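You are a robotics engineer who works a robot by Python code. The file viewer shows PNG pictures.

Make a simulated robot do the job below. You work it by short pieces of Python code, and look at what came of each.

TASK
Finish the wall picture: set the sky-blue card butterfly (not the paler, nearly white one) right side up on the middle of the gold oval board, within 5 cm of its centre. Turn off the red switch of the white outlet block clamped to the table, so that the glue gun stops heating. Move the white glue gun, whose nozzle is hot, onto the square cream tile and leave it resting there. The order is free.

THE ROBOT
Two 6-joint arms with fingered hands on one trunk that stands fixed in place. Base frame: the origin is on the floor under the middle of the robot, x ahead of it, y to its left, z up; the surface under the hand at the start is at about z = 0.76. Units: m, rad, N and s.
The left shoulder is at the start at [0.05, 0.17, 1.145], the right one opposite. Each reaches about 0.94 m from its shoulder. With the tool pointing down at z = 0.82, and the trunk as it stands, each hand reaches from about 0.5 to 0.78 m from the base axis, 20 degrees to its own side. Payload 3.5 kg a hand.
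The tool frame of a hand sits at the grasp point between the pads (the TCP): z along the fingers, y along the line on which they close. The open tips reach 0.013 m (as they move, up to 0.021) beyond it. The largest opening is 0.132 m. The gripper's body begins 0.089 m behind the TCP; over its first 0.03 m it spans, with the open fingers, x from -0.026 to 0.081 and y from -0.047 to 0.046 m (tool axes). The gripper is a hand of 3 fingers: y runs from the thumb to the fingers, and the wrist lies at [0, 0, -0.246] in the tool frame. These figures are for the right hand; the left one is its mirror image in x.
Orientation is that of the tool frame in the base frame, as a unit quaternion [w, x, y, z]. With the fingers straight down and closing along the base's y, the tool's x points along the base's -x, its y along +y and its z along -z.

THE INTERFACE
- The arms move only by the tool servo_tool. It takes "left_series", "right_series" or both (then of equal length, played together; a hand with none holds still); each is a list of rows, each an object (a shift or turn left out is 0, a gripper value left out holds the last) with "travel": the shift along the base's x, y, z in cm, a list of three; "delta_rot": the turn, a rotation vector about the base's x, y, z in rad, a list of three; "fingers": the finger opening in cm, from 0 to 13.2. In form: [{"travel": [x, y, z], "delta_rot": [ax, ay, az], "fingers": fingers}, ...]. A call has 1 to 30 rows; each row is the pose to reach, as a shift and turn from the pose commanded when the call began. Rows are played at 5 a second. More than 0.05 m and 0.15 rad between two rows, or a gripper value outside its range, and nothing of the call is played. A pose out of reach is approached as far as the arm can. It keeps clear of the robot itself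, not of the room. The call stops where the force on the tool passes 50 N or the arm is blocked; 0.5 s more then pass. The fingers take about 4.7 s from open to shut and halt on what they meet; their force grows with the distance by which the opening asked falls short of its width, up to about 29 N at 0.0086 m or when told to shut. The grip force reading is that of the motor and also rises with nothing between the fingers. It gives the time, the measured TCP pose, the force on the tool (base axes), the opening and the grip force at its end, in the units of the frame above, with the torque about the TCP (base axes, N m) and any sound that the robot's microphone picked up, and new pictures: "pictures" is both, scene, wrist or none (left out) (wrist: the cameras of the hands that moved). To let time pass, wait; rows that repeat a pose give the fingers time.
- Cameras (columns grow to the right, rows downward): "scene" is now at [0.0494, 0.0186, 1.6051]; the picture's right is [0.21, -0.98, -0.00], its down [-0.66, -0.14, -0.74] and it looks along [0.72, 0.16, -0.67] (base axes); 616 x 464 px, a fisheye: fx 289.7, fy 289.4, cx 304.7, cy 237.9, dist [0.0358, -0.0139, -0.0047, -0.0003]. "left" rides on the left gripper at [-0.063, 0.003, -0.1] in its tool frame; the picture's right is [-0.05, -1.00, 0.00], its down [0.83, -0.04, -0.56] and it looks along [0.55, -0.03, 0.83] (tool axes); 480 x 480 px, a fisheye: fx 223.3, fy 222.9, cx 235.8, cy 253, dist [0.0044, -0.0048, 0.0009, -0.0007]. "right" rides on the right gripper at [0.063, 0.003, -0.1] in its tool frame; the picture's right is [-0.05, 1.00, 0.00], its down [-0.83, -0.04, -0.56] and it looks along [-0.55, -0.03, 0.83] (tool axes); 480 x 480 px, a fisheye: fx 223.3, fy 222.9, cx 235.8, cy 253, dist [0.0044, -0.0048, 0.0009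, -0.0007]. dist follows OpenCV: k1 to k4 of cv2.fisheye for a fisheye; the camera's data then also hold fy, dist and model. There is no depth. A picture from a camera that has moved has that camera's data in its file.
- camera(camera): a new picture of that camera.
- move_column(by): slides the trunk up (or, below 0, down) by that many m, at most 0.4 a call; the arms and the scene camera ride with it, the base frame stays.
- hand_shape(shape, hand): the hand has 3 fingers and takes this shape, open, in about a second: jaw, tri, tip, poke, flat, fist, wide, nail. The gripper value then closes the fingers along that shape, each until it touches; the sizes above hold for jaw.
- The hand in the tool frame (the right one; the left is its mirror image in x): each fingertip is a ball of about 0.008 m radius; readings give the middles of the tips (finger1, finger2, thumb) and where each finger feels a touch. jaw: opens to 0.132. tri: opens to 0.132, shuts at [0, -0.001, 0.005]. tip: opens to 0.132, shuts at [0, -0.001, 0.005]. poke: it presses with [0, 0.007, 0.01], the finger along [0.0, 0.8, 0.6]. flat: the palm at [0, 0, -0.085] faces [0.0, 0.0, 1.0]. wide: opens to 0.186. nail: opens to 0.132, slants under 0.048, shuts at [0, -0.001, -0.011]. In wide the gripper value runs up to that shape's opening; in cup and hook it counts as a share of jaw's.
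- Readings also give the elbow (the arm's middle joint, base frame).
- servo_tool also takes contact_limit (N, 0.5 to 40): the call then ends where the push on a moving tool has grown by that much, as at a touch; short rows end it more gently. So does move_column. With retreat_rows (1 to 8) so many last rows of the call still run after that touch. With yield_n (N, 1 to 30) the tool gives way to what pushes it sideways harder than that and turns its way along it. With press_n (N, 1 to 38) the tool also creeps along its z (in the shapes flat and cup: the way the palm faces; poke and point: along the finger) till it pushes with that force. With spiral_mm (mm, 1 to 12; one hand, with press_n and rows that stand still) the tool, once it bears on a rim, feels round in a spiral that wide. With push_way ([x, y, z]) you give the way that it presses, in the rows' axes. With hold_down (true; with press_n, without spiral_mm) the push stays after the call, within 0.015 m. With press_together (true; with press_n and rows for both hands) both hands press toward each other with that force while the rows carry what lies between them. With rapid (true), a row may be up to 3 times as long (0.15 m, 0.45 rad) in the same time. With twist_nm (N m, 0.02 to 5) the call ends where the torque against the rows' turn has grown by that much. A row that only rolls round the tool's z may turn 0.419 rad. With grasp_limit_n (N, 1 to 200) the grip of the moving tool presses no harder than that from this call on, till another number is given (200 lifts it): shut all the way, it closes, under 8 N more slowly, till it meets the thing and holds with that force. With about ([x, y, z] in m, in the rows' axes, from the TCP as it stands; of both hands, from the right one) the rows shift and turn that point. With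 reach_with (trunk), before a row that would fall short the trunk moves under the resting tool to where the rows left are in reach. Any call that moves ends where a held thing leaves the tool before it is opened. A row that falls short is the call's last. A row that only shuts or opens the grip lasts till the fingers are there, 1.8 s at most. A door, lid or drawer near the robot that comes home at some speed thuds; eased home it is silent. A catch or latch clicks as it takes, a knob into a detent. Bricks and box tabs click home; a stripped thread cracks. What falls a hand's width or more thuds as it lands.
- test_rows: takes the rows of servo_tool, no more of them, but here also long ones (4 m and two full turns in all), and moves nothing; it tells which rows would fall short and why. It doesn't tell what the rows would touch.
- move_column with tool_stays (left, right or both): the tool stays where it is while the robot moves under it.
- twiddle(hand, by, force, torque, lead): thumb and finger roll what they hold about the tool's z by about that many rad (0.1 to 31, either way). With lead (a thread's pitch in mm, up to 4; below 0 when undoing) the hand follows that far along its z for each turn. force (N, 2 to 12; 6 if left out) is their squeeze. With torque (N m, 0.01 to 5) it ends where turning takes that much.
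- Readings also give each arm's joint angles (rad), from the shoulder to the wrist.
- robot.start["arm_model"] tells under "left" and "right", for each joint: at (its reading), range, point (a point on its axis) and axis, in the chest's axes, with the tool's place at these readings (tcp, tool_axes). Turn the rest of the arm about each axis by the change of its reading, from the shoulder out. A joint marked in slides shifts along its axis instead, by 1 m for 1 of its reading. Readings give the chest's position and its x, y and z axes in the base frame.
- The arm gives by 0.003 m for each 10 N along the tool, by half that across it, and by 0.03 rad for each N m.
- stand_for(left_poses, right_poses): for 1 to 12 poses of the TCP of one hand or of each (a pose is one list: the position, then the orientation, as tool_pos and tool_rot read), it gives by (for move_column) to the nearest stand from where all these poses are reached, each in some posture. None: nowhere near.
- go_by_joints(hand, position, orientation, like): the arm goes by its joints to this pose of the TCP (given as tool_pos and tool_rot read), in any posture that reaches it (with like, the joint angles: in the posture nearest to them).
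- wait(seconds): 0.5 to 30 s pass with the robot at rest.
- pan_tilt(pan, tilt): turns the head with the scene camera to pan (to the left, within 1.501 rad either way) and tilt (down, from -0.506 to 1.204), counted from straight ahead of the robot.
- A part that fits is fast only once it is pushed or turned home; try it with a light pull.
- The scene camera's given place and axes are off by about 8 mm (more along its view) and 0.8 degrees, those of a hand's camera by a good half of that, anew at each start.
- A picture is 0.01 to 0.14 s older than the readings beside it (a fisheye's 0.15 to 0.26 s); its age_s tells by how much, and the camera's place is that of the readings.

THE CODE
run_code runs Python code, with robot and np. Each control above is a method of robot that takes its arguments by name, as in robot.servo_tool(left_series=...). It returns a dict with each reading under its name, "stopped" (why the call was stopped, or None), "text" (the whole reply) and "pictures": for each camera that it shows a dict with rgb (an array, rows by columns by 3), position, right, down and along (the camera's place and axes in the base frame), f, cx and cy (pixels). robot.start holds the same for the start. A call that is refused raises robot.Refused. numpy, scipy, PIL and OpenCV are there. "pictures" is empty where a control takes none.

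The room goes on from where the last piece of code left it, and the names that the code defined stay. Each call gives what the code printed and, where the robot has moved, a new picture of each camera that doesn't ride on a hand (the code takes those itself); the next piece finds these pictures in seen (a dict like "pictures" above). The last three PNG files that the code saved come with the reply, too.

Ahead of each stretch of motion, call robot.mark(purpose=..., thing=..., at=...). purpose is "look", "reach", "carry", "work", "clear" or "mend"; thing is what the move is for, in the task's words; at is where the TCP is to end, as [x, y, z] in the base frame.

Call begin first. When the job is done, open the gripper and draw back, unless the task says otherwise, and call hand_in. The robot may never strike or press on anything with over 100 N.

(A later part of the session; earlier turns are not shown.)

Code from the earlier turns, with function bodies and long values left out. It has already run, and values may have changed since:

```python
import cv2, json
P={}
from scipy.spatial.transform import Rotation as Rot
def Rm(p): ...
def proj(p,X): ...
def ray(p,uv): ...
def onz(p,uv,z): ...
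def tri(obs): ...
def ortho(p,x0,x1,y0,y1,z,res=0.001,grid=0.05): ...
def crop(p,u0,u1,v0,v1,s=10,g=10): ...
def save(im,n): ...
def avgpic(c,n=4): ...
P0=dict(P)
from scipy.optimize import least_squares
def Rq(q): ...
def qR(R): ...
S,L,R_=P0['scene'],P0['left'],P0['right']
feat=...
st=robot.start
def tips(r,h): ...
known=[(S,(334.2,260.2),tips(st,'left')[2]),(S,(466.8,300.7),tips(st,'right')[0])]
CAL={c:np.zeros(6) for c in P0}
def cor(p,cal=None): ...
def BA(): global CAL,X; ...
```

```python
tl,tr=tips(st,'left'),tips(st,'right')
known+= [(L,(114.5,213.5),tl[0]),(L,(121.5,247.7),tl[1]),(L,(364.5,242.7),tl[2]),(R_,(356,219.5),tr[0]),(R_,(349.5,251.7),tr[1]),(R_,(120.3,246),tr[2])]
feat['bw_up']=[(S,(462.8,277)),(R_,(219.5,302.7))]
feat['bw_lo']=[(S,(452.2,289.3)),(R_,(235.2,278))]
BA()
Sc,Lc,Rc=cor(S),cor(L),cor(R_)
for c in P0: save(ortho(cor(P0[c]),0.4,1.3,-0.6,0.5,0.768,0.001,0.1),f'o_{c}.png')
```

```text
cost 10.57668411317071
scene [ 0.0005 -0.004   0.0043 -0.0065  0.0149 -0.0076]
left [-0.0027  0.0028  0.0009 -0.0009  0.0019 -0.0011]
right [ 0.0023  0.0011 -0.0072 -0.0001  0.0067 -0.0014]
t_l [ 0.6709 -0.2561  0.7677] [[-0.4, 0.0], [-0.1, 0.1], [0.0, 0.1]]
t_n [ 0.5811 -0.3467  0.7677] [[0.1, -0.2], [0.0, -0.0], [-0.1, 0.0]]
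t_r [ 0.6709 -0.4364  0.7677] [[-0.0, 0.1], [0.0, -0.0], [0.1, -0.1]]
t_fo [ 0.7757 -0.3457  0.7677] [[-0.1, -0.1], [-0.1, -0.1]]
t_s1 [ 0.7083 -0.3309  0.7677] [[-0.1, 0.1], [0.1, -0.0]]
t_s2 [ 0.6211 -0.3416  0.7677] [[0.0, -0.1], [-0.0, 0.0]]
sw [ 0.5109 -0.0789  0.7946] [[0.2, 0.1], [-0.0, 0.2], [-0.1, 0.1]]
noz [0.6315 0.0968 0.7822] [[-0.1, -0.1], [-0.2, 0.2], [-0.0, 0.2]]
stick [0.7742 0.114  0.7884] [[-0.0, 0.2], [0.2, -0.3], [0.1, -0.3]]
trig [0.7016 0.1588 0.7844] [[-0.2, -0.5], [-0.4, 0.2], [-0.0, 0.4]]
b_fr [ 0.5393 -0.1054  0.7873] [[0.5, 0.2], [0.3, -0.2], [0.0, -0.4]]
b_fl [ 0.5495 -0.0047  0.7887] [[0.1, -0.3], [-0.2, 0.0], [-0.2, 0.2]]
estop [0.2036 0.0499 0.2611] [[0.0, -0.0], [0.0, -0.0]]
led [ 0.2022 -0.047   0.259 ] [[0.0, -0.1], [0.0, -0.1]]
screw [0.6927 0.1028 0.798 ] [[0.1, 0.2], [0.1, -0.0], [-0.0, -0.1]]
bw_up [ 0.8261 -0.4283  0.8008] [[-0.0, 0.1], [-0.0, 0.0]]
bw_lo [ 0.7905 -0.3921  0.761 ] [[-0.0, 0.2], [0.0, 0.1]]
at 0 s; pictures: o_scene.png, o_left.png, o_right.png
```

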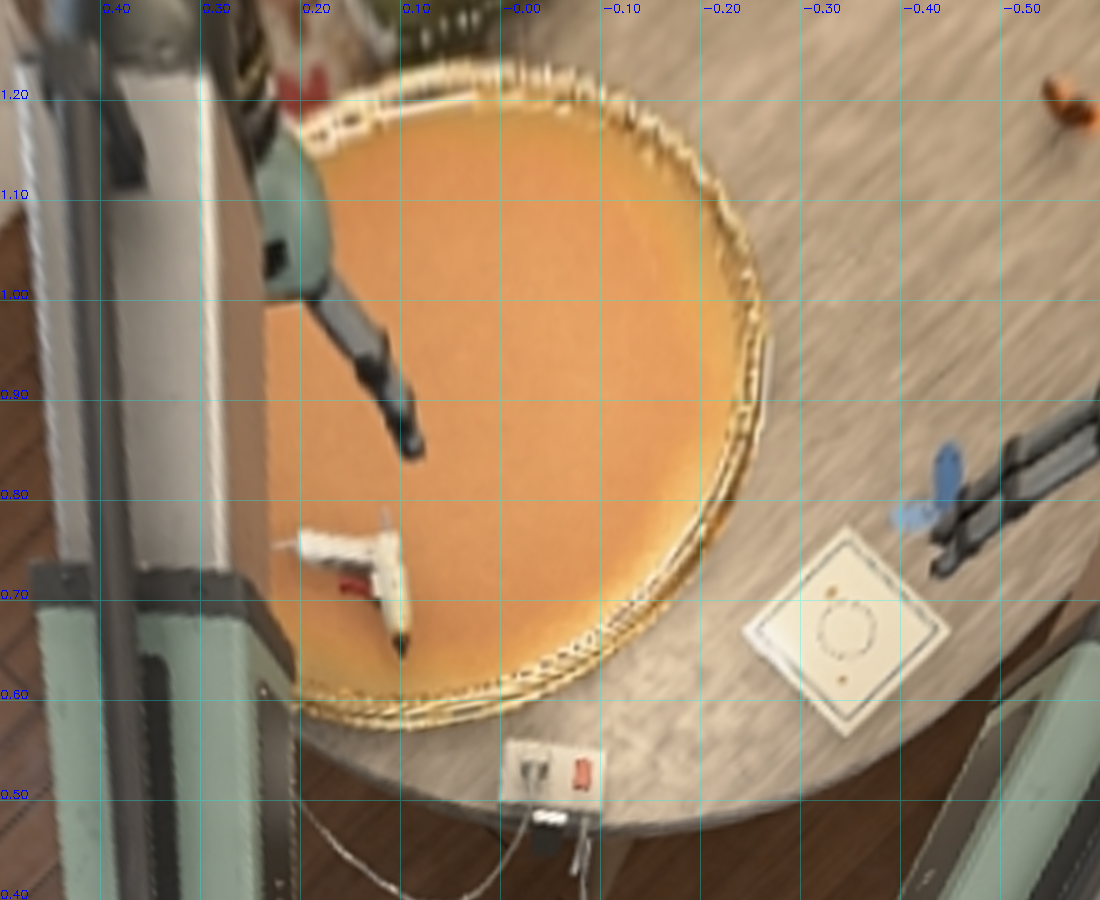

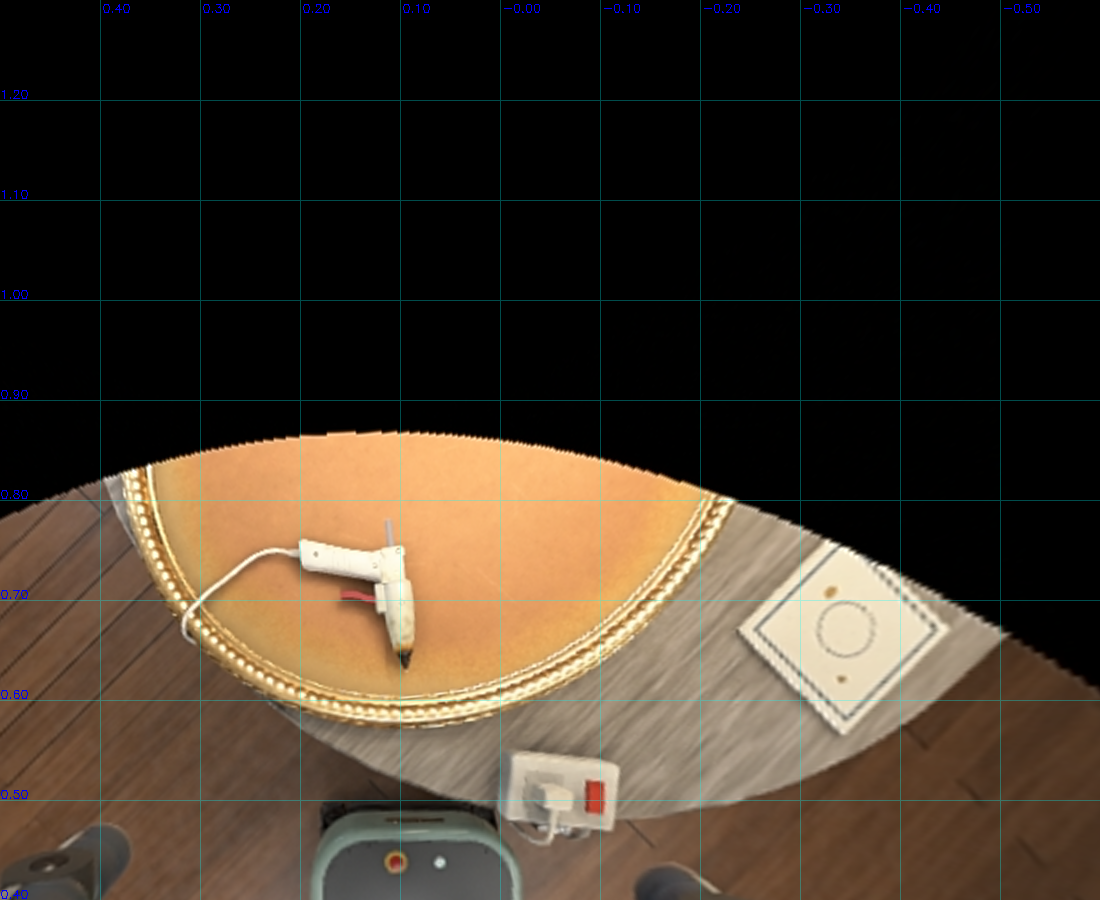

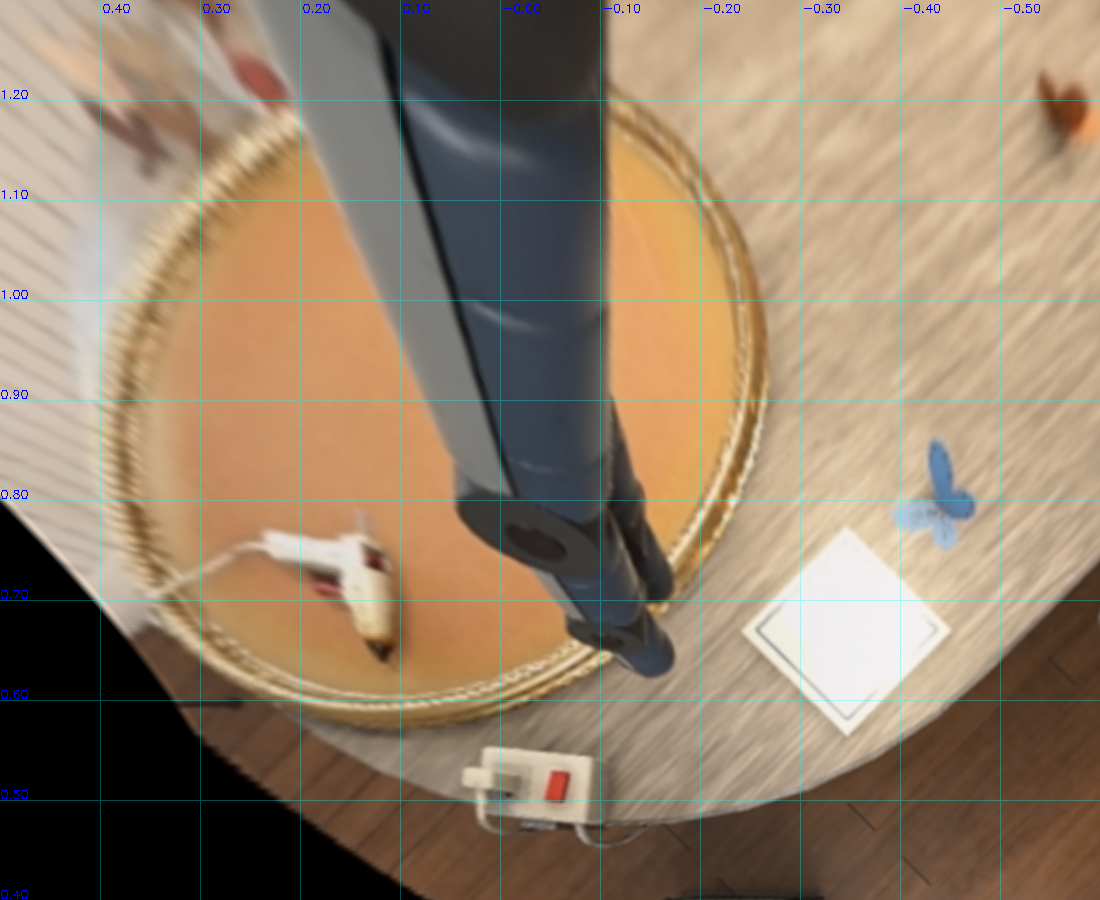

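```python
save(np.hstack([ortho(p,0.46,0.57,-0.125,0.0,0.795,0.00025,0.02) for p in (Lc,Rc,Sc)]),'a.png')
save(np.hstack([ortho(p,0.61,0.79,0.06,0.24,0.79,0.00025,0.02) for p in (Lc,Sc)]),'b.png')
save(np.hstack([ortho(p,0.72,0.88,-0.52,-0.36,0.761,0.00025,0.02) for p in (Rc,Sc)]),'c.png')
```

```text
at 0 s; pictures: a.png, b.png, c.png
```

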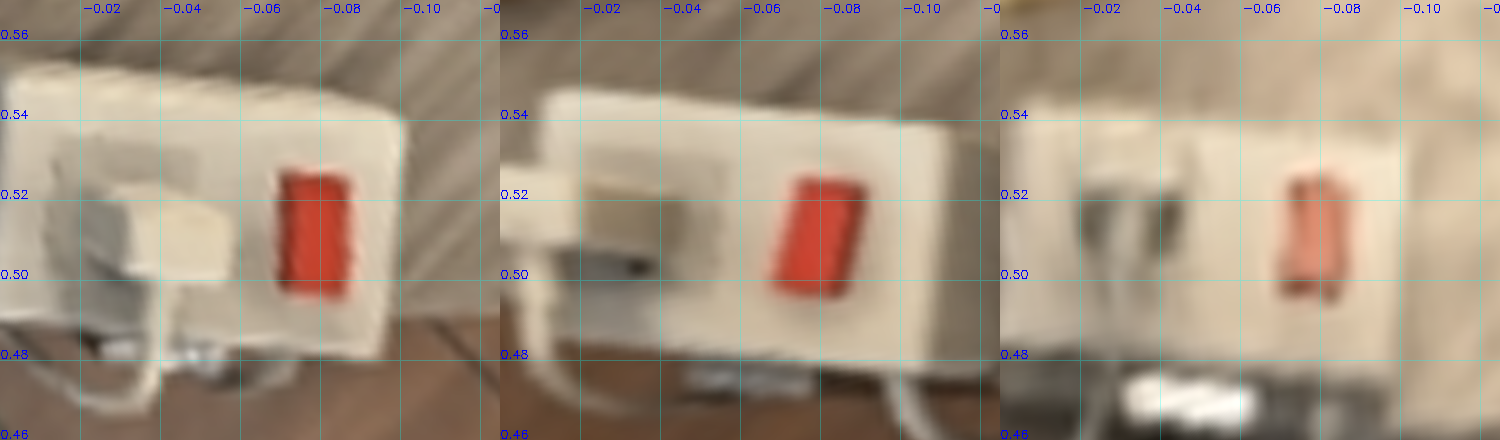

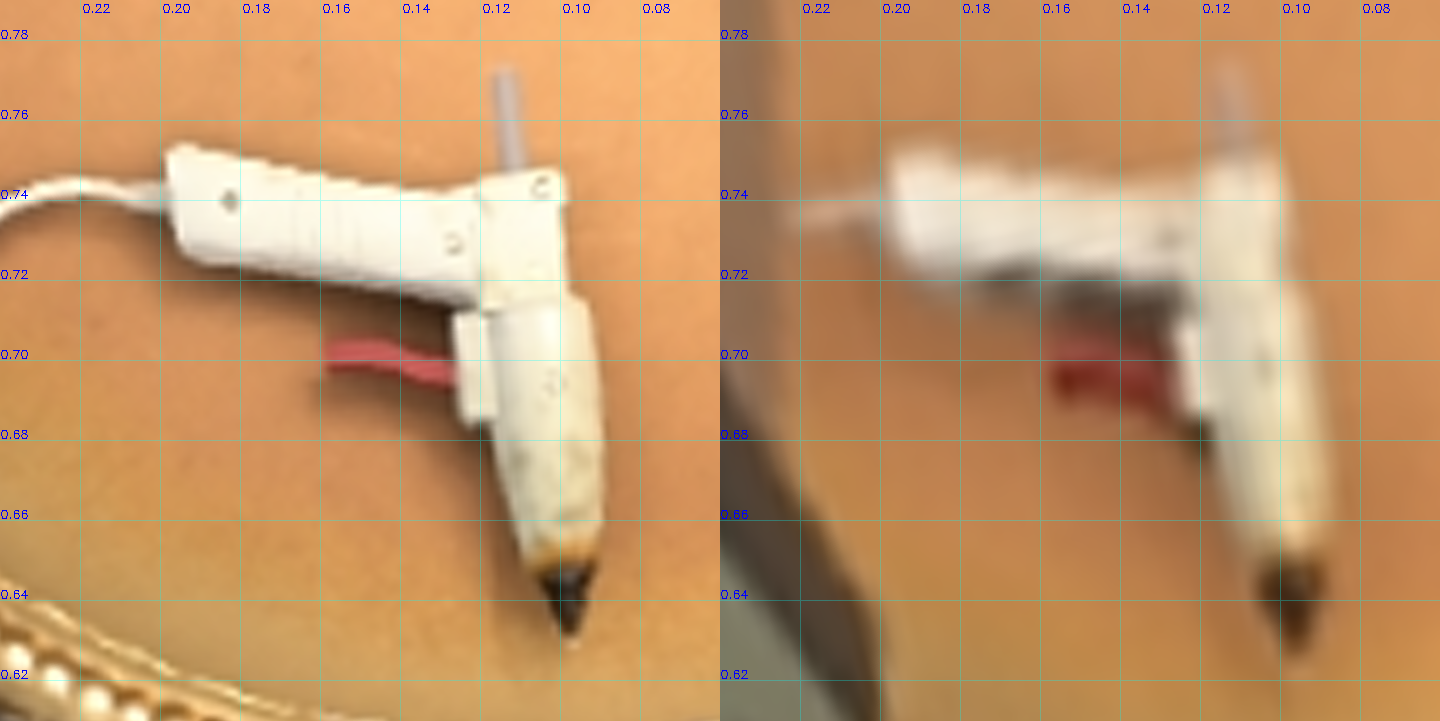

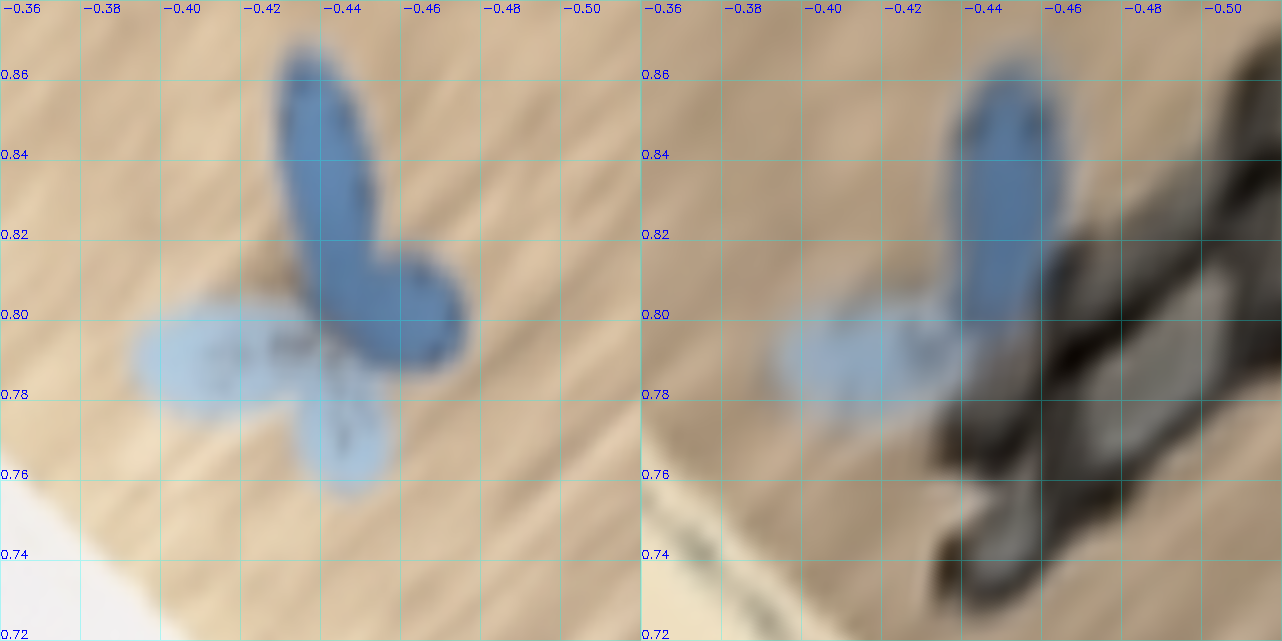

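```python
from scipy.spatial.transform import Slerp
from scipy.interpolate import PchipInterpolator, CubicSpline
last=st
CMD={h:(np.array(st[h+'_tool_pos']),Rq(st[h+'_tool_rot'])) for h in ('left','right')}
def show(r,hs=('left','right')):
    print('t',r['time'],'stopped',r['stopped'])
    for k in r:
        if k in('text','pictures','time','stopped','chest axes'): continue
        if any(k.startswith(o+'_') for o in ('left','right') if o not in hs): continue
        print(' ',k,r[k])
def meas(r,h): return np.array(r[h+'_tool_pos']),Rq(r[h+'_tool_rot'])
def frame(z,y):
    z=np.array(z,float);z/=np.linalg.norm(z);y=np.array(y,float);y-=z*(y@z);y/=np.linalg.norm(y)
    return Rot.from_matrix(np.array([np.cross(y,z),y,z]).T)
def Rz(d): return Rot.from_rotvec([0,0,np.radians(d)])
def path(h,wps,vmax=0.04,wmax=0.12,fing=None,n=None,start=None):
    p0,R0=start or CMD[h]
    ps=np.array([p0]+[w[0] for w in wps],float);rs=np.array([np.zeros(3)]+[(w[1]*R0.inv()).as_rotvec() for w in wps])
    d=np.maximum(np.linalg.norm(np.diff(ps,axis=0),axis=1)/vmax,np.linalg.norm(np.diff(rs,axis=0),axis=1)/wmax)+1e-6
    s=np.r_[0,np.cumsum(d)];F=PchipInterpolator(s,np.hstack([ps,rs]))
    n=n or int(np.ceil(s[-1]+2))
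    w=np.minimum(1,np.minimum(np.arange(1,n+1),np.arange(n,0,-1))/3.);t=np.cumsum(w)/w.sum()
    rows=[]
    for i,ti in enumerate(t):
        v=F(min(ti,1)*s[-1]);row={'travel':[float(a) for a in (v[:3]-p0)*100],'delta_rot':[float(a) for a in v[3:]]}
        if fing is not None: row['fingers']=float(fing)
        rows.append(row)
    return rows
def play(left=None,right=None,**kw):
    global last
    a={}
    if left and right:
        n=max(len(left),len(right));left=left+[left[-1]]*(n-len(left));right=right+[right[-1]]*(n-len(right))
    if left:a['left_series']=left
    if right:a['right_series']=right
    r=robot.servo_tool(**a,**kw);last=r
    for h,rows in (('left',left),('right',right)):
        if not rows: continue
        p,R=CMD[h];p=p+np.array(rows[-1].get('travel',[0,0,0]))/100;R=Rot.from_rotvec(rows[-1].get('delta_rot',[0,0,0]))*R
        m=meas(r,h);e=m[0]-p
        print(h,'err',e.round(4),round((m[1]*R.inv()).magnitude(),4))
        CMD[h]=m if (r['stopped'] or np.linalg.norm(e)>0.002) else (p,R)
    print(r['text'] if r['stopped'] else '')
    show(r,[h for h,rows in (('left',left),('right',right)) if rows]);return r
def pic(c,n=3):
    p=avgpic(c,n);p['cam']=c;return p
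def big(p,n,s=2): save(cv2.resize(p['rgb'],None,fx=s,fy=s,interpolation=cv2.INTER_CUBIC),n)
robot.mark(purpose='reach',thing='red switch of the white outlet block',at=[0.502,-0.085,0.81])
r=robot.hand_shape(shape='poke',hand='right');last=r;print(r['text'])
p=pic('right');big(p,'a.png')
s=pic('scene');save(crop(s,450,560,230,330,8),'b.png')
```

```text
time: 1.6
left_tool_pos: [0.5685, 0.1392, 1.0752]
left_tool_rot: [0.0, 0.001, 1.0, 0.0]
left_contact_force: [0.0, -0.6, -0.1]
left_ft_torque: [0.0, -0.01, 0.0]
left_grip_width: 0.1318
left_gripper_force: 0.2
left_shape: jaw
left_fingertips: [[-0.0126, 0.074, 0.0046], [0.012, 0.0741, 0.0051], [-0.0006, -0.075, 0.0039]]
left_joint angles: [-0.058, 1.901, 0.0, 0.129, 0.0, -1.901, 1.628]
left_elbow: [0.4759, 0.1465, 1.2915]
right_tool_pos: [0.538, -0.376, 1.0313]
right_tool_rot: [0.0, 0.001, 1.0, 0.0]
right_contact_force: [-0.3, -0.7, -0.3]
right_ft_torque: [-0.01, -0.02, -0.01]
right_grip_width: 0.0
right_gripper_force: 0.0
right_shape: poke
right_fingertips: [[0.0133, 0.0155, -0.0173], [-0.0121, 0.0161, -0.0181], [-0.0011, 0.0255, -0.0162]]
right_joint angles: [0.4, 1.819, 0.0, 0.126, 0.0, -1.819, -1.97]
right_elbow: [0.45, -0.3394, 1.255]
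trunk travel left (down, up): [-0.63, 0.08]
chest position: [0.0003, -0.0007, 1.1439]
chest axes: [[1.0, 0.0, -0.0001], [0.0, 1.0, 0.0003], [0.0001, -0.0003, 1.0]]
head pan, tilt: [0.211, 0.738]
at 2 s; pictures: scene, a.png, b.png
```

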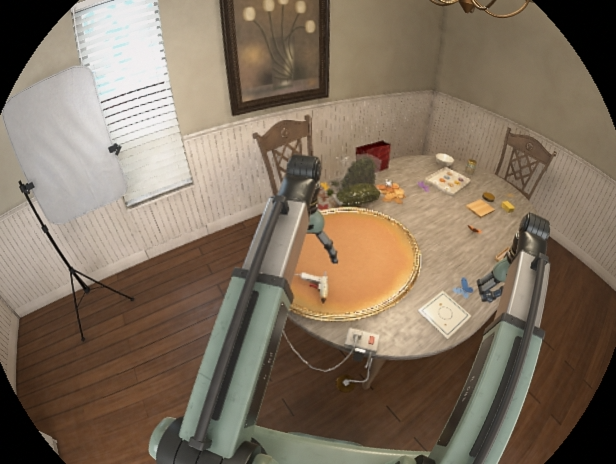

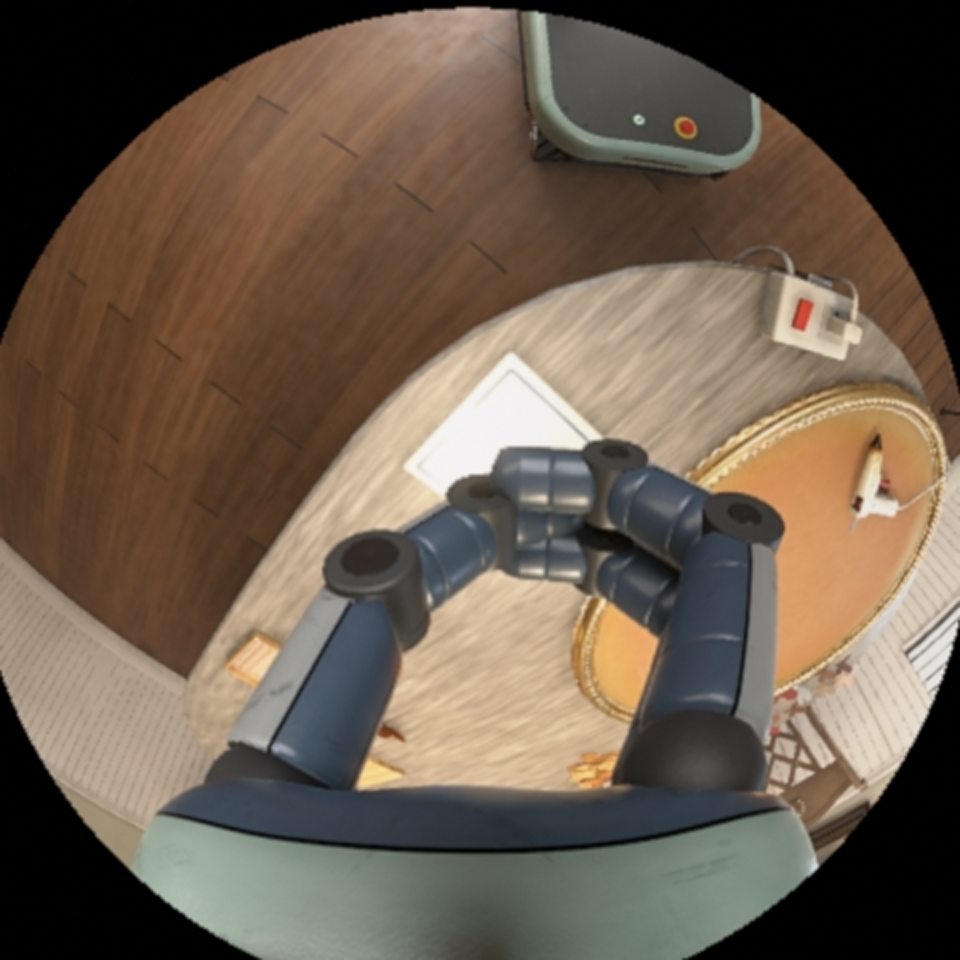

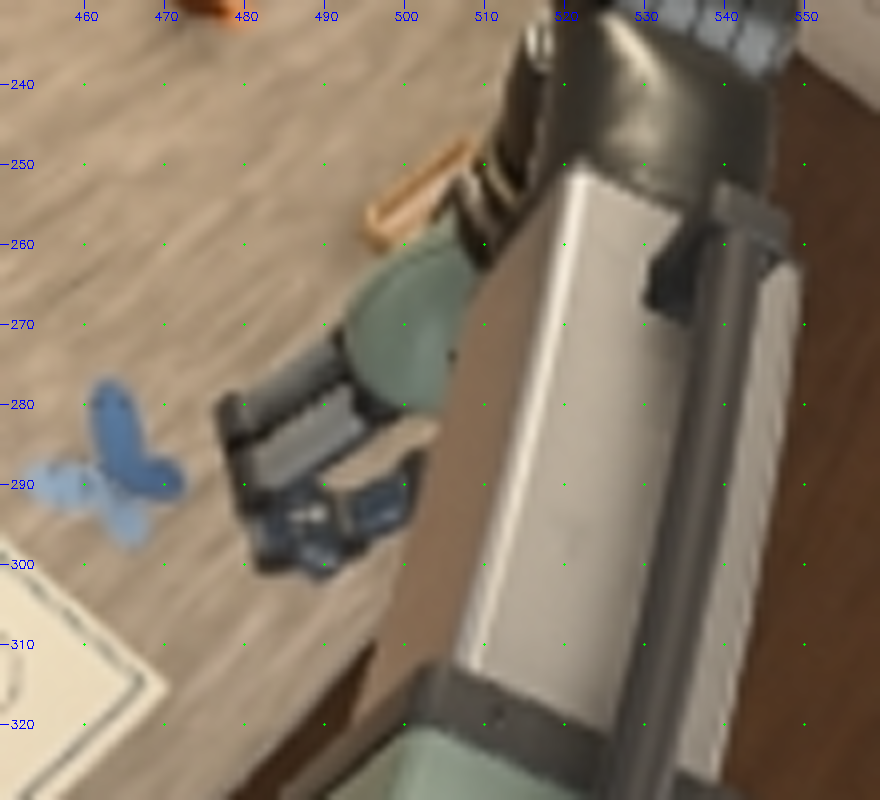

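```python
r=robot.camera(camera='right');print(r['text']);print(r.keys())
p=r['pictures']['right'];p['cam']='right'
im=cv2.resize(p['rgb'],None,fx=2,fy=2,interpolation=cv2.INTER_CUBIC)
pos,Rr=meas(last,'right')
for q,c in [([0,0.007,0.01],(255,0,0)),([0,0.0006,0.0052],(255,255,0))]+[(t,(0,255,0)) for t in last['right_fingertips']]:
    uv=proj(cor(p),pos+Rr.apply(q))*2+.5;cv2.circle(im,(int(uv[0]),int(uv[1])),3,c,-1)
save(im,'a.png')
```

```text
taken
dict_keys(['stopped', 'text', 'taken', 'pictures'])
at 2 s; pictures: a.png
```

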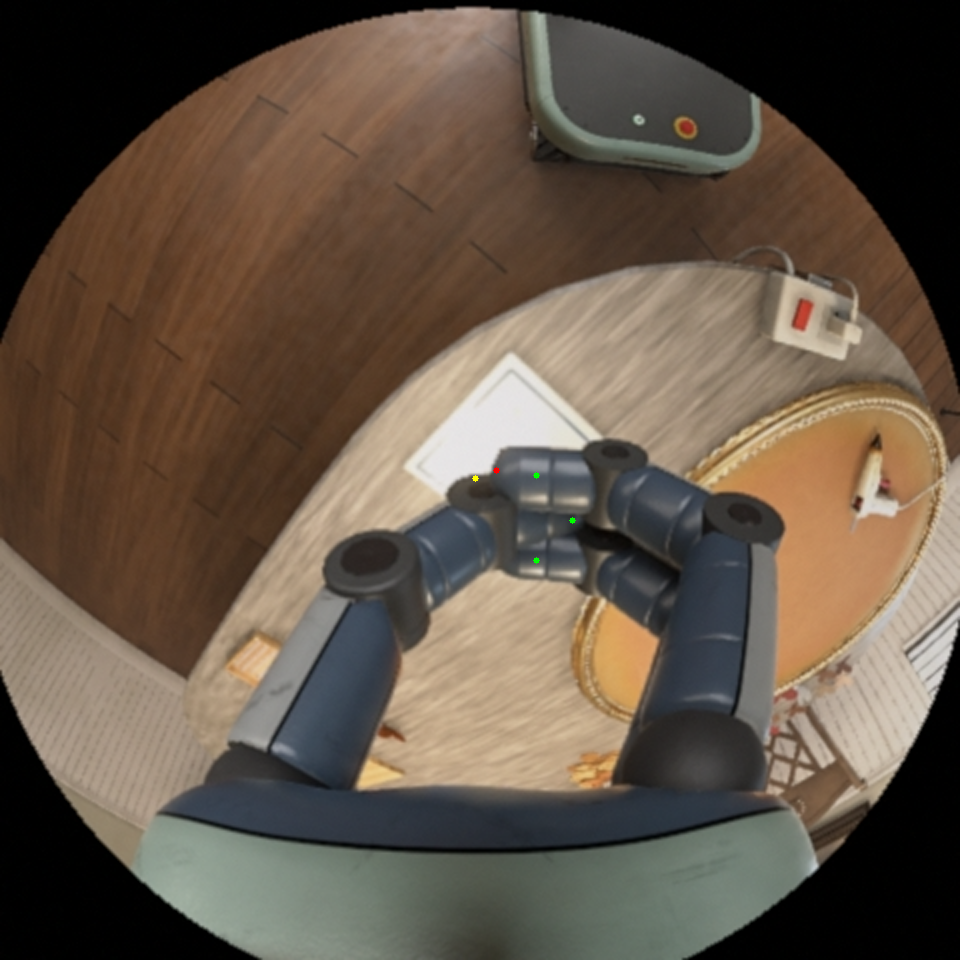

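```python
def ontoolx(p,uv,x,pos,Rr):
    pc=cor(p);o=Rr.inv().apply(pc['position']-pos);d=Rr.inv().apply(ray(pc,uv));return o+d*(x-o[0])/d[0]
for n,uv,xs in [('thumb DIP',(240,245.3),(.007,.009,.011)),('thumb PIP',(186,278),(.008,.01,.012)),('f1 DIP',(307,226),(.02,.022,.024)),('f1 PIP',(371.5,257),(.021,.023,.025))]:
    print(n,[ontoolx(p,uv,x,pos,Rr).round(4) for x in xs])
p0s,R0s=meas(st,'right')
for n,uv,xs in [('open thumb DIP',(106.8,252.3),(.007,.009,.011)),('open thumb PIP',(101,288.5),(.008,.01,.012)),('open f1 DIP',(369,223),(.02,.022,.024)),('open f1 PIP',(383.5,260),(.021,.023,.025))]:
    print(n,[ontoolx(R_,uv,x,p0s,R0s).round(4) for x in xs])
print(proj(cor(s),pos+Rr.apply([[0,0.007,0.01],[0,0,0.004]]+last['right_fingertips'])))
S1=s
save(crop(p,200,340,205,305,8),'a.png')
```

```text
thumb DIP [array([ 0.007 ,  0.0023, -0.013 ]), array([ 0.009 ,  0.0023, -0.0163]), array([ 0.011 ,  0.0023, -0.0195])]
thumb PIP [array([ 0.008 , -0.0202, -0.0383]), array([ 0.01  , -0.0194, -0.0407]), array([ 0.012 , -0.0186, -0.0431])]
f1 DIP [array([ 0.02  ,  0.0332, -0.0197]), array([ 0.022 ,  0.0319, -0.0236]), array([ 0.024 ,  0.0306, -0.0275])]
f1 PIP [array([ 0.021 ,  0.0518, -0.0475]), array([ 0.023 ,  0.0496, -0.0502]), array([ 0.025 ,  0.0474, -0.0529])]
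open thumb DIP [array([ 0.007 , -0.0736, -0.0135]), array([ 0.009 , -0.0709, -0.0167]), array([ 0.011 , -0.0683, -0.0199])]
open thumb PIP [array([ 0.008 , -0.0594, -0.0451]), array([ 0.01  , -0.0572, -0.0473]), array([ 0.012 , -0.055 , -0.0495])]
open f1 DIP [array([ 0.02  ,  0.068 , -0.0172]), array([ 0.022 ,  0.0652, -0.0212]), array([ 0.024 ,  0.0623, -0.0252])]
open f1 PIP [array([ 0.021 ,  0.0562, -0.0498]), array([ 0.023 ,  0.0539, -0.0524]), array([ 0.025 ,  0.0515, -0.055 ])]
[[487.21280489 300.67642802]
 [490.30963009 299.56772253]
 [489.67841076 298.16546454]
 [487.80570584 290.4331958 ]
 [485.28144755 293.77094566]]
at 2 s; pictures: a.png
```

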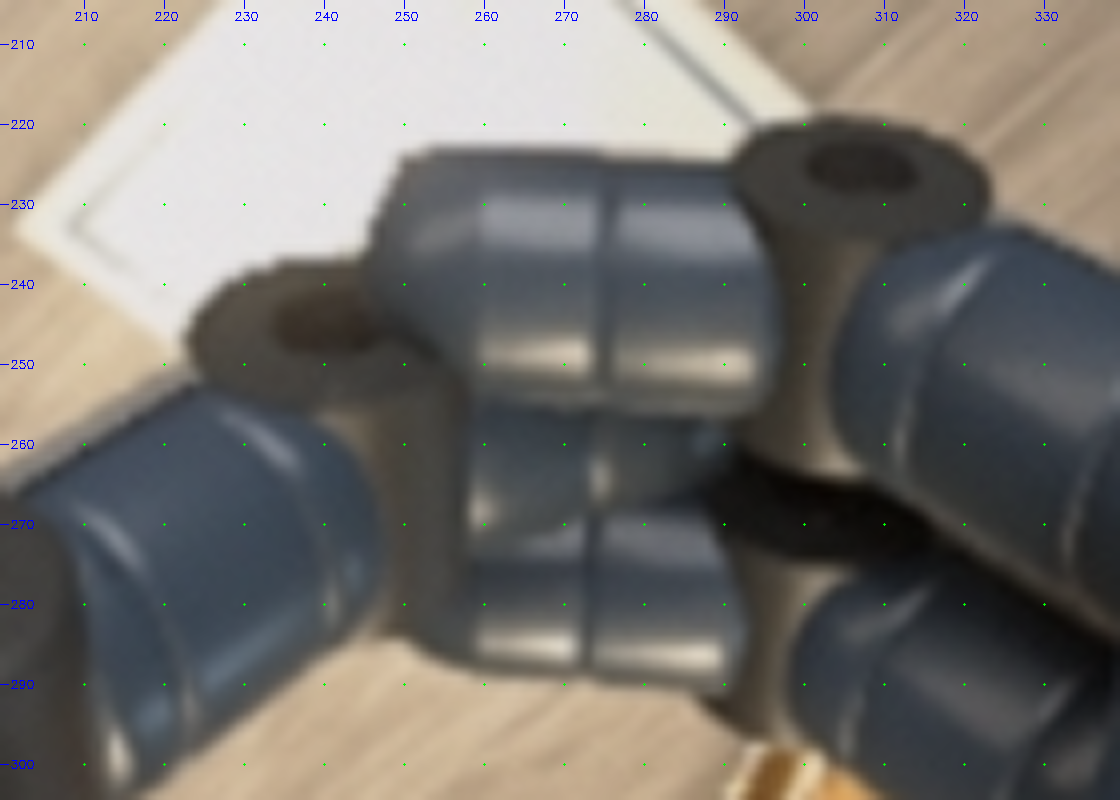

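```python
Rsw=frame([0.05,0.17,-0.98],[np.cos(np.radians(-10)),np.sin(np.radians(-10)),0])
hov=np.array([0.502,-0.082,0.86])
p0,R0=CMD['right']
mid=Slerp([0,1],Rot.concatenate([R0,Rsw]))(0.75)
rows=path('right',[(np.array([0.508,-0.13,0.92]),mid),(hov,Rsw)],fing=13.2)
print(len(rows),robot.test_rows(right_series=rows)['text'])
```

```text
17 every row is in reach
right fingertips at the last pose, as now bent (base frame): [[0.519, -0.076, 0.881], [0.515, -0.1, 0.877], [0.527, -0.089, 0.877]]
at 2 s; pictures: scene
```

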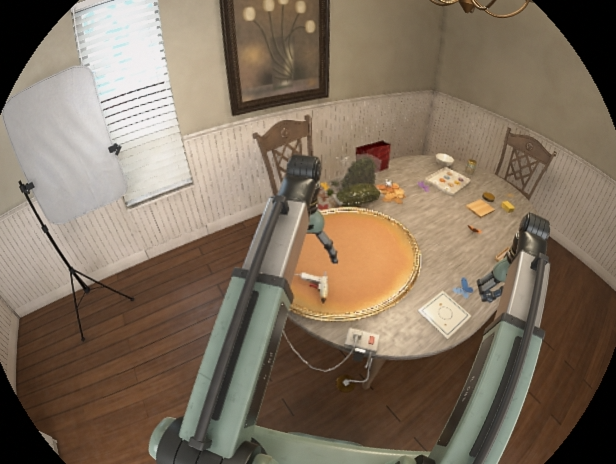

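```python
robot.mark(purpose='reach',thing='red switch of the white outlet block',at=hov.tolist())
r=play(right=rows)
R2=pic('right');big(R2,'a.png');r2=r
S2=pic('scene');save(crop(S2,340,580,170,380,5,20),'b.png')
```

```text
right err [-0.0003 -0.0002  0.    ] 0.0051

t 6.5 stopped None
  right_tool_pos [0.5017, -0.0822, 0.86]
  right_tool_rot [-0.049, 0.762, 0.641, 0.073]
  right_contact_force [0.5, 0.5, 0.4]
  right_ft_torque [0.02, -0.03, -0.01]
  right_grip_width 0.0
  right_gripper_force 0.0
  right_shape poke
  right_fingertips [[0.0116, 0.0195, -0.0226], [-0.0119, 0.0192, -0.023], [0.0003, 0.0268, -0.0213]]
  right_joint angles [-0.105, 1.477, 0.0, 0.024, 0.168, -1.412, 0.257]
  right_elbow [0.3913, -0.1291, 1.1118]
  right joints allow a turn about the tool's z of [2.618, -3.142]
  trunk travel left (down, up) [-0.63, 0.08]
  chest position [0.0002, -0.0004, 1.1439]
  head pan, tilt [0.211, 0.738]
at 7 s; pictures: scene, a.png, b.png
```

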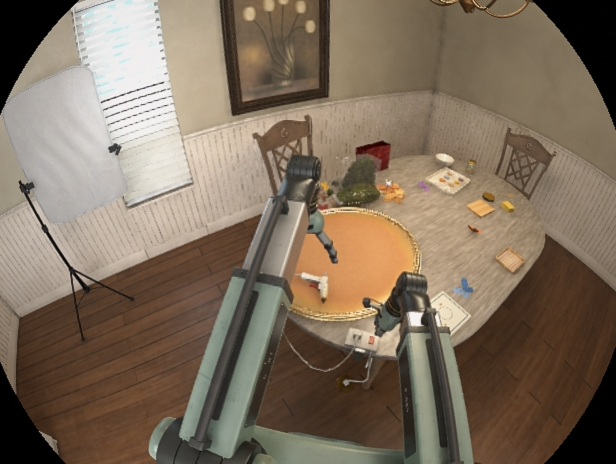

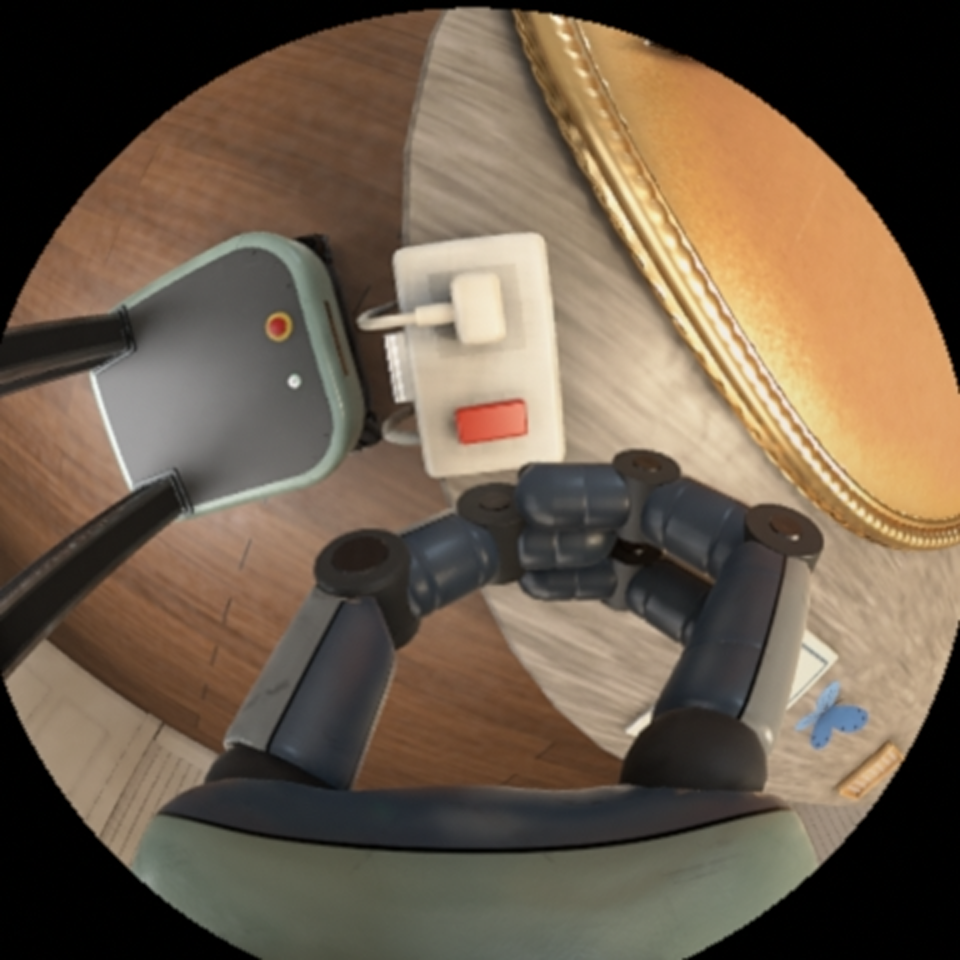

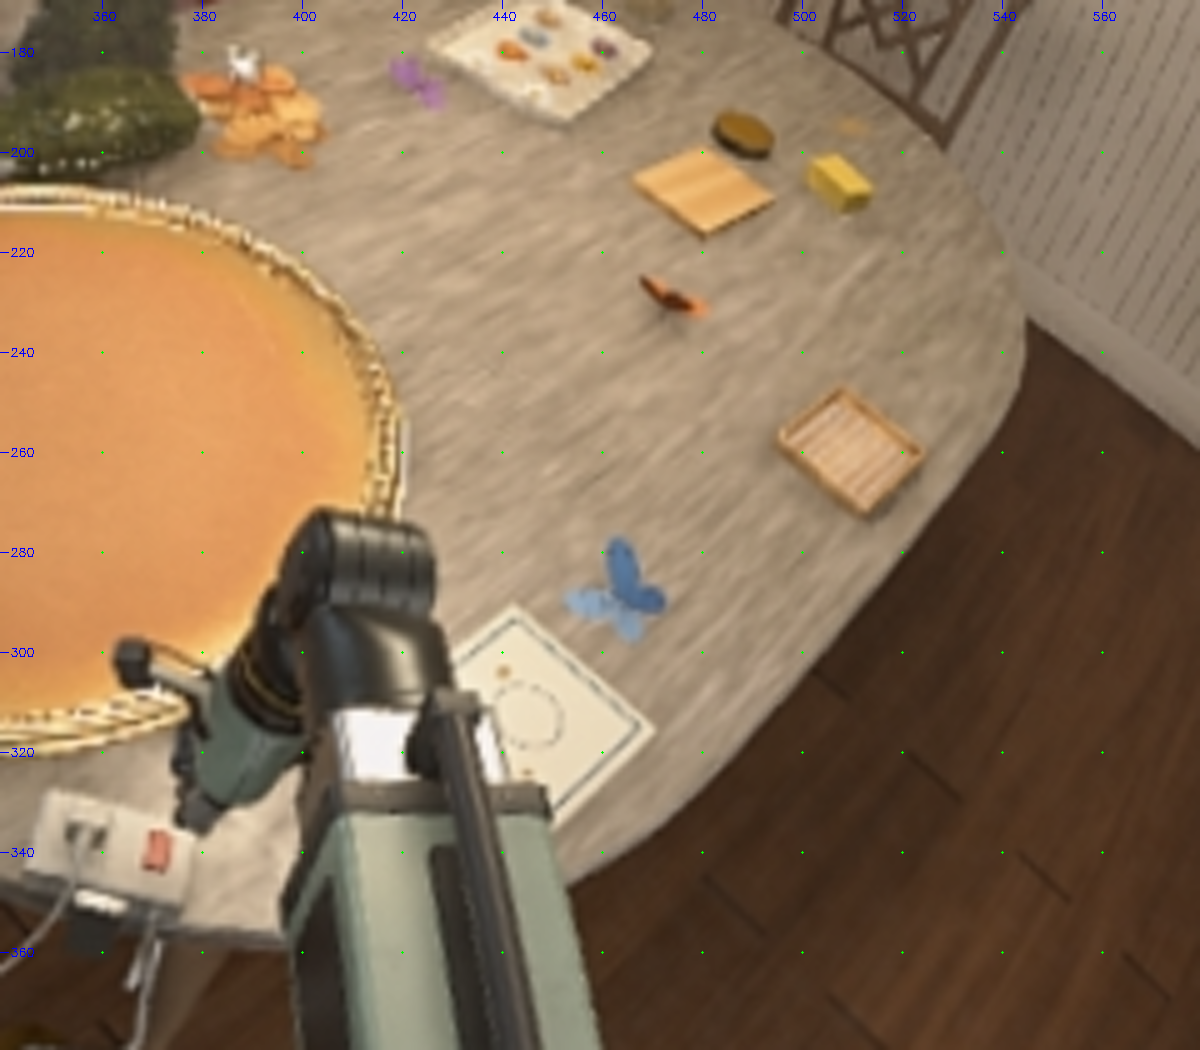

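```python
save(np.hstack([crop(R2,215,275,185,235,12),crop(R2,390,440,330,380,12)]),'a.png')
save(np.hstack([ortho(p,0.46,0.57,-0.125,0.0,0.795,0.00025,0.01) for p in (Lc,Rc,cor(R2))]),'b.png')
```

```text
at 7 s; pictures: a.png, b.png
```

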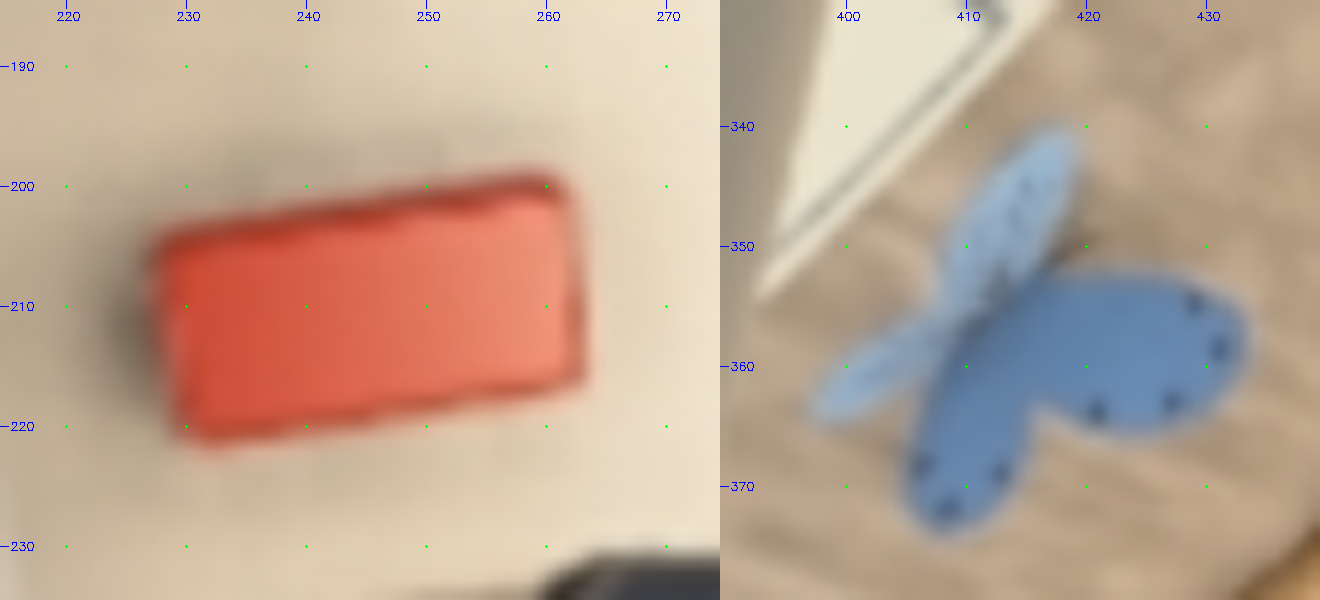

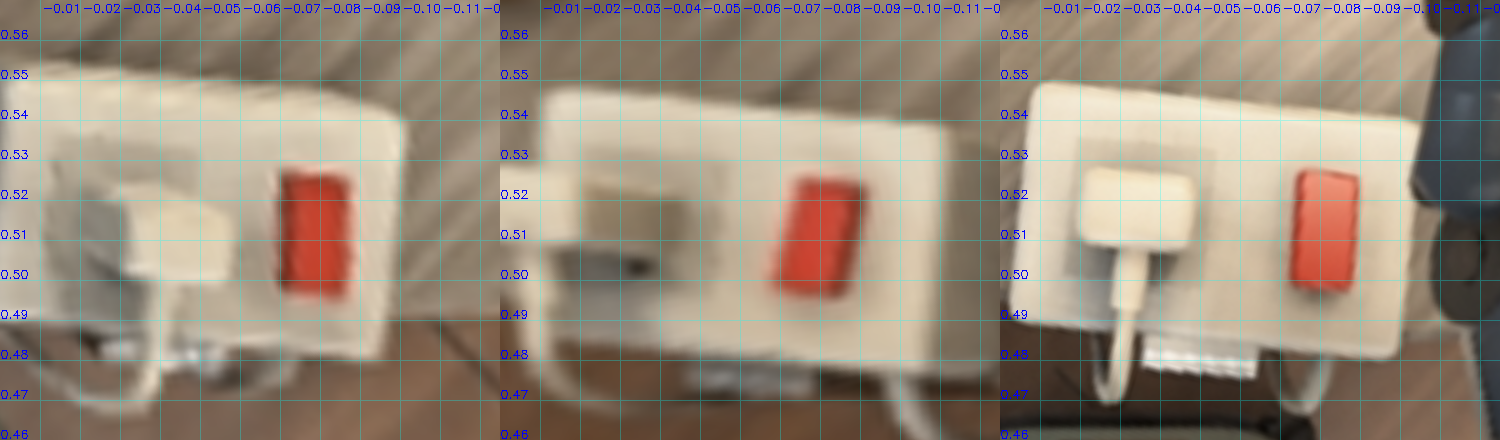

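```python
feat['sw'].append((R2,(245.5,210.3)));feat['estop'].append((R2,(138.8,163)));feat['led'].append((R2,(146.5,190.3)))
feat['t_ro']=[(S,(470.8,315.5)),(R_,(200.4,233.2)),(L,(463,163)),(R2,(392,355))]
feat['notch_up']=[(S2,(467.3,286.8)),(R_,(209.2,287.3)),(R2,(415.7,362.8))]
feat['notch_lo']=[(S2,(461.7,293.2)),(R_,(216.2,275.3)),(R2,(407.3,355.3))]
BA()
robot.mark(purpose='reach',thing='red switch of the white outlet block',at=[0.575,-0.093,0.815])
r=robot.hand_shape(shape='tip',hand='right');last=r;show(r,['right'])
R3=pic('right');big(R3,'a.png');print(tips(r,'right'))
```

```text
cost 121.68891442188968
scene [-0.0001 -0.0037  0.0032 -0.0063  0.0143 -0.0054]
left [-0.0025  0.0027  0.0006 -0.002   0.0013  0.0007]
right [ 0.0022  0.0011 -0.0079  0.0004  0.0117 -0.0014]
t_l [ 0.6725 -0.2579  0.7654] [[-0.5, 0.1], [-0.3, 0.1], [-0.2, 0.1]]
t_n [ 0.582  -0.3487  0.7653] [[-0.0, -0.0], [-0.1, 0.1], [-0.4, 0.1]]
t_r [ 0.6726 -0.4393  0.7653] [[-0.0, 0.3], [0.0, 0.1], [0.0, -0.0]]
t_fo [ 0.7781 -0.348   0.7653] [[-0.1, 0.0], [-0.0, -0.0]]
t_s1 [ 0.7104 -0.3335  0.7653] [[-0.0, 0.2], [0.1, -0.1]]
t_s2 [ 0.6228 -0.3443  0.7653] [[0.1, 0.0], [-0.1, -0.0]]
sw [ 0.5115 -0.0807  0.7936] [[0.4, 0.1], [-0.2, 0.2], [0.3, 0.3], [-0.1, -0.3]]
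noz [0.6325 0.0964 0.7798] [[-0.1, -0.1], [-0.1, 0.0], [0.0, 0.1]]
stick [0.7764 0.1139 0.7853] [[-0.1, 0.2], [0.2, -0.4], [0.1, -0.4]]
trig [0.7032 0.1589 0.7815] [[-0.2, -0.5], [-0.2, 0.1], [0.0, 0.2]]
b_fr [ 0.54   -0.1065  0.7858] [[0.5, 0.2], [0.3, -0.1], [-0.0, -0.4]]
b_fl [ 0.5503 -0.0056  0.787 ] [[0.1, -0.4], [-0.1, -0.0], [-0.1, 0.1]]
estop [0.2031 0.0484 0.2566] [[0.1, -0.0], [0.0, -0.1], [0.0, -0.1]]
led [ 0.2019 -0.0494  0.2558] [[0.3, -0.0], [-0.0, -0.2], [0.1, -0.3]]
screw [0.6942 0.1024 0.7954] [[0.1, 0.2], [0.2, -0.2], [0.0, -0.2]]
bw_up [ 0.8304 -0.4317  0.7972] [[-0.0, 0.1], [-0.0, 0.1]]
bw_lo [ 0.7935 -0.395   0.7579] [[-0.0, 0.3], [0.0, 0.2]]
t_ro [ 0.6738 -0.4544  0.7651] [[0.0, -0.3], [0.3, 0.9], [-0.2, -0.1], [-28.7, 24.9]]
notch_up [ 0.7994 -0.4526  0.7789] [[-0.3, -0.1], [-0.1, -0.0], [-0.0, 0.1]]
notch_lo [ 0.7809 -0.4359  0.7603] [[0.4, -0.4], [0.1, -0.1], [-0.1, -0.1]]
t 7.5 stopped None
  right_tool_pos [0.5018, -0.0822, 0.8602]
  right_tool_rot [-0.049, 0.762, 0.641, 0.073]
  right_contact_force [0.7, 1.0, -0.5]
  right_ft_torque [-0.05, 0.01, -0.03]
  right_grip_width 0.1317
  right_gripper_force 0.1
  right_shape tip
  right_fingertips [[0.0121, 0.077, 0.0048], [-0.0118, 0.0774, 0.0047], [0.0, -0.0751, 0.0061]]
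  right_joint angles [-0.105, 1.478, 0.0, 0.024, 0.168, -1.412, 0.257]
  right_elbow [0.3913, -0.1291, 1.1118]
  trunk travel left (down, up) [-0.63, 0.08]
  chest position [0.0002, -0.0004, 1.1439]
  head pan, tilt [0.211, 0.738]
[[ 0.57988028 -0.08295638  0.85903924]
 [ 0.57627901 -0.10623617  0.85498188]
 [ 0.42813932 -0.06819407  0.85277318]]
at 7 s; pictures: scene, a.png
```

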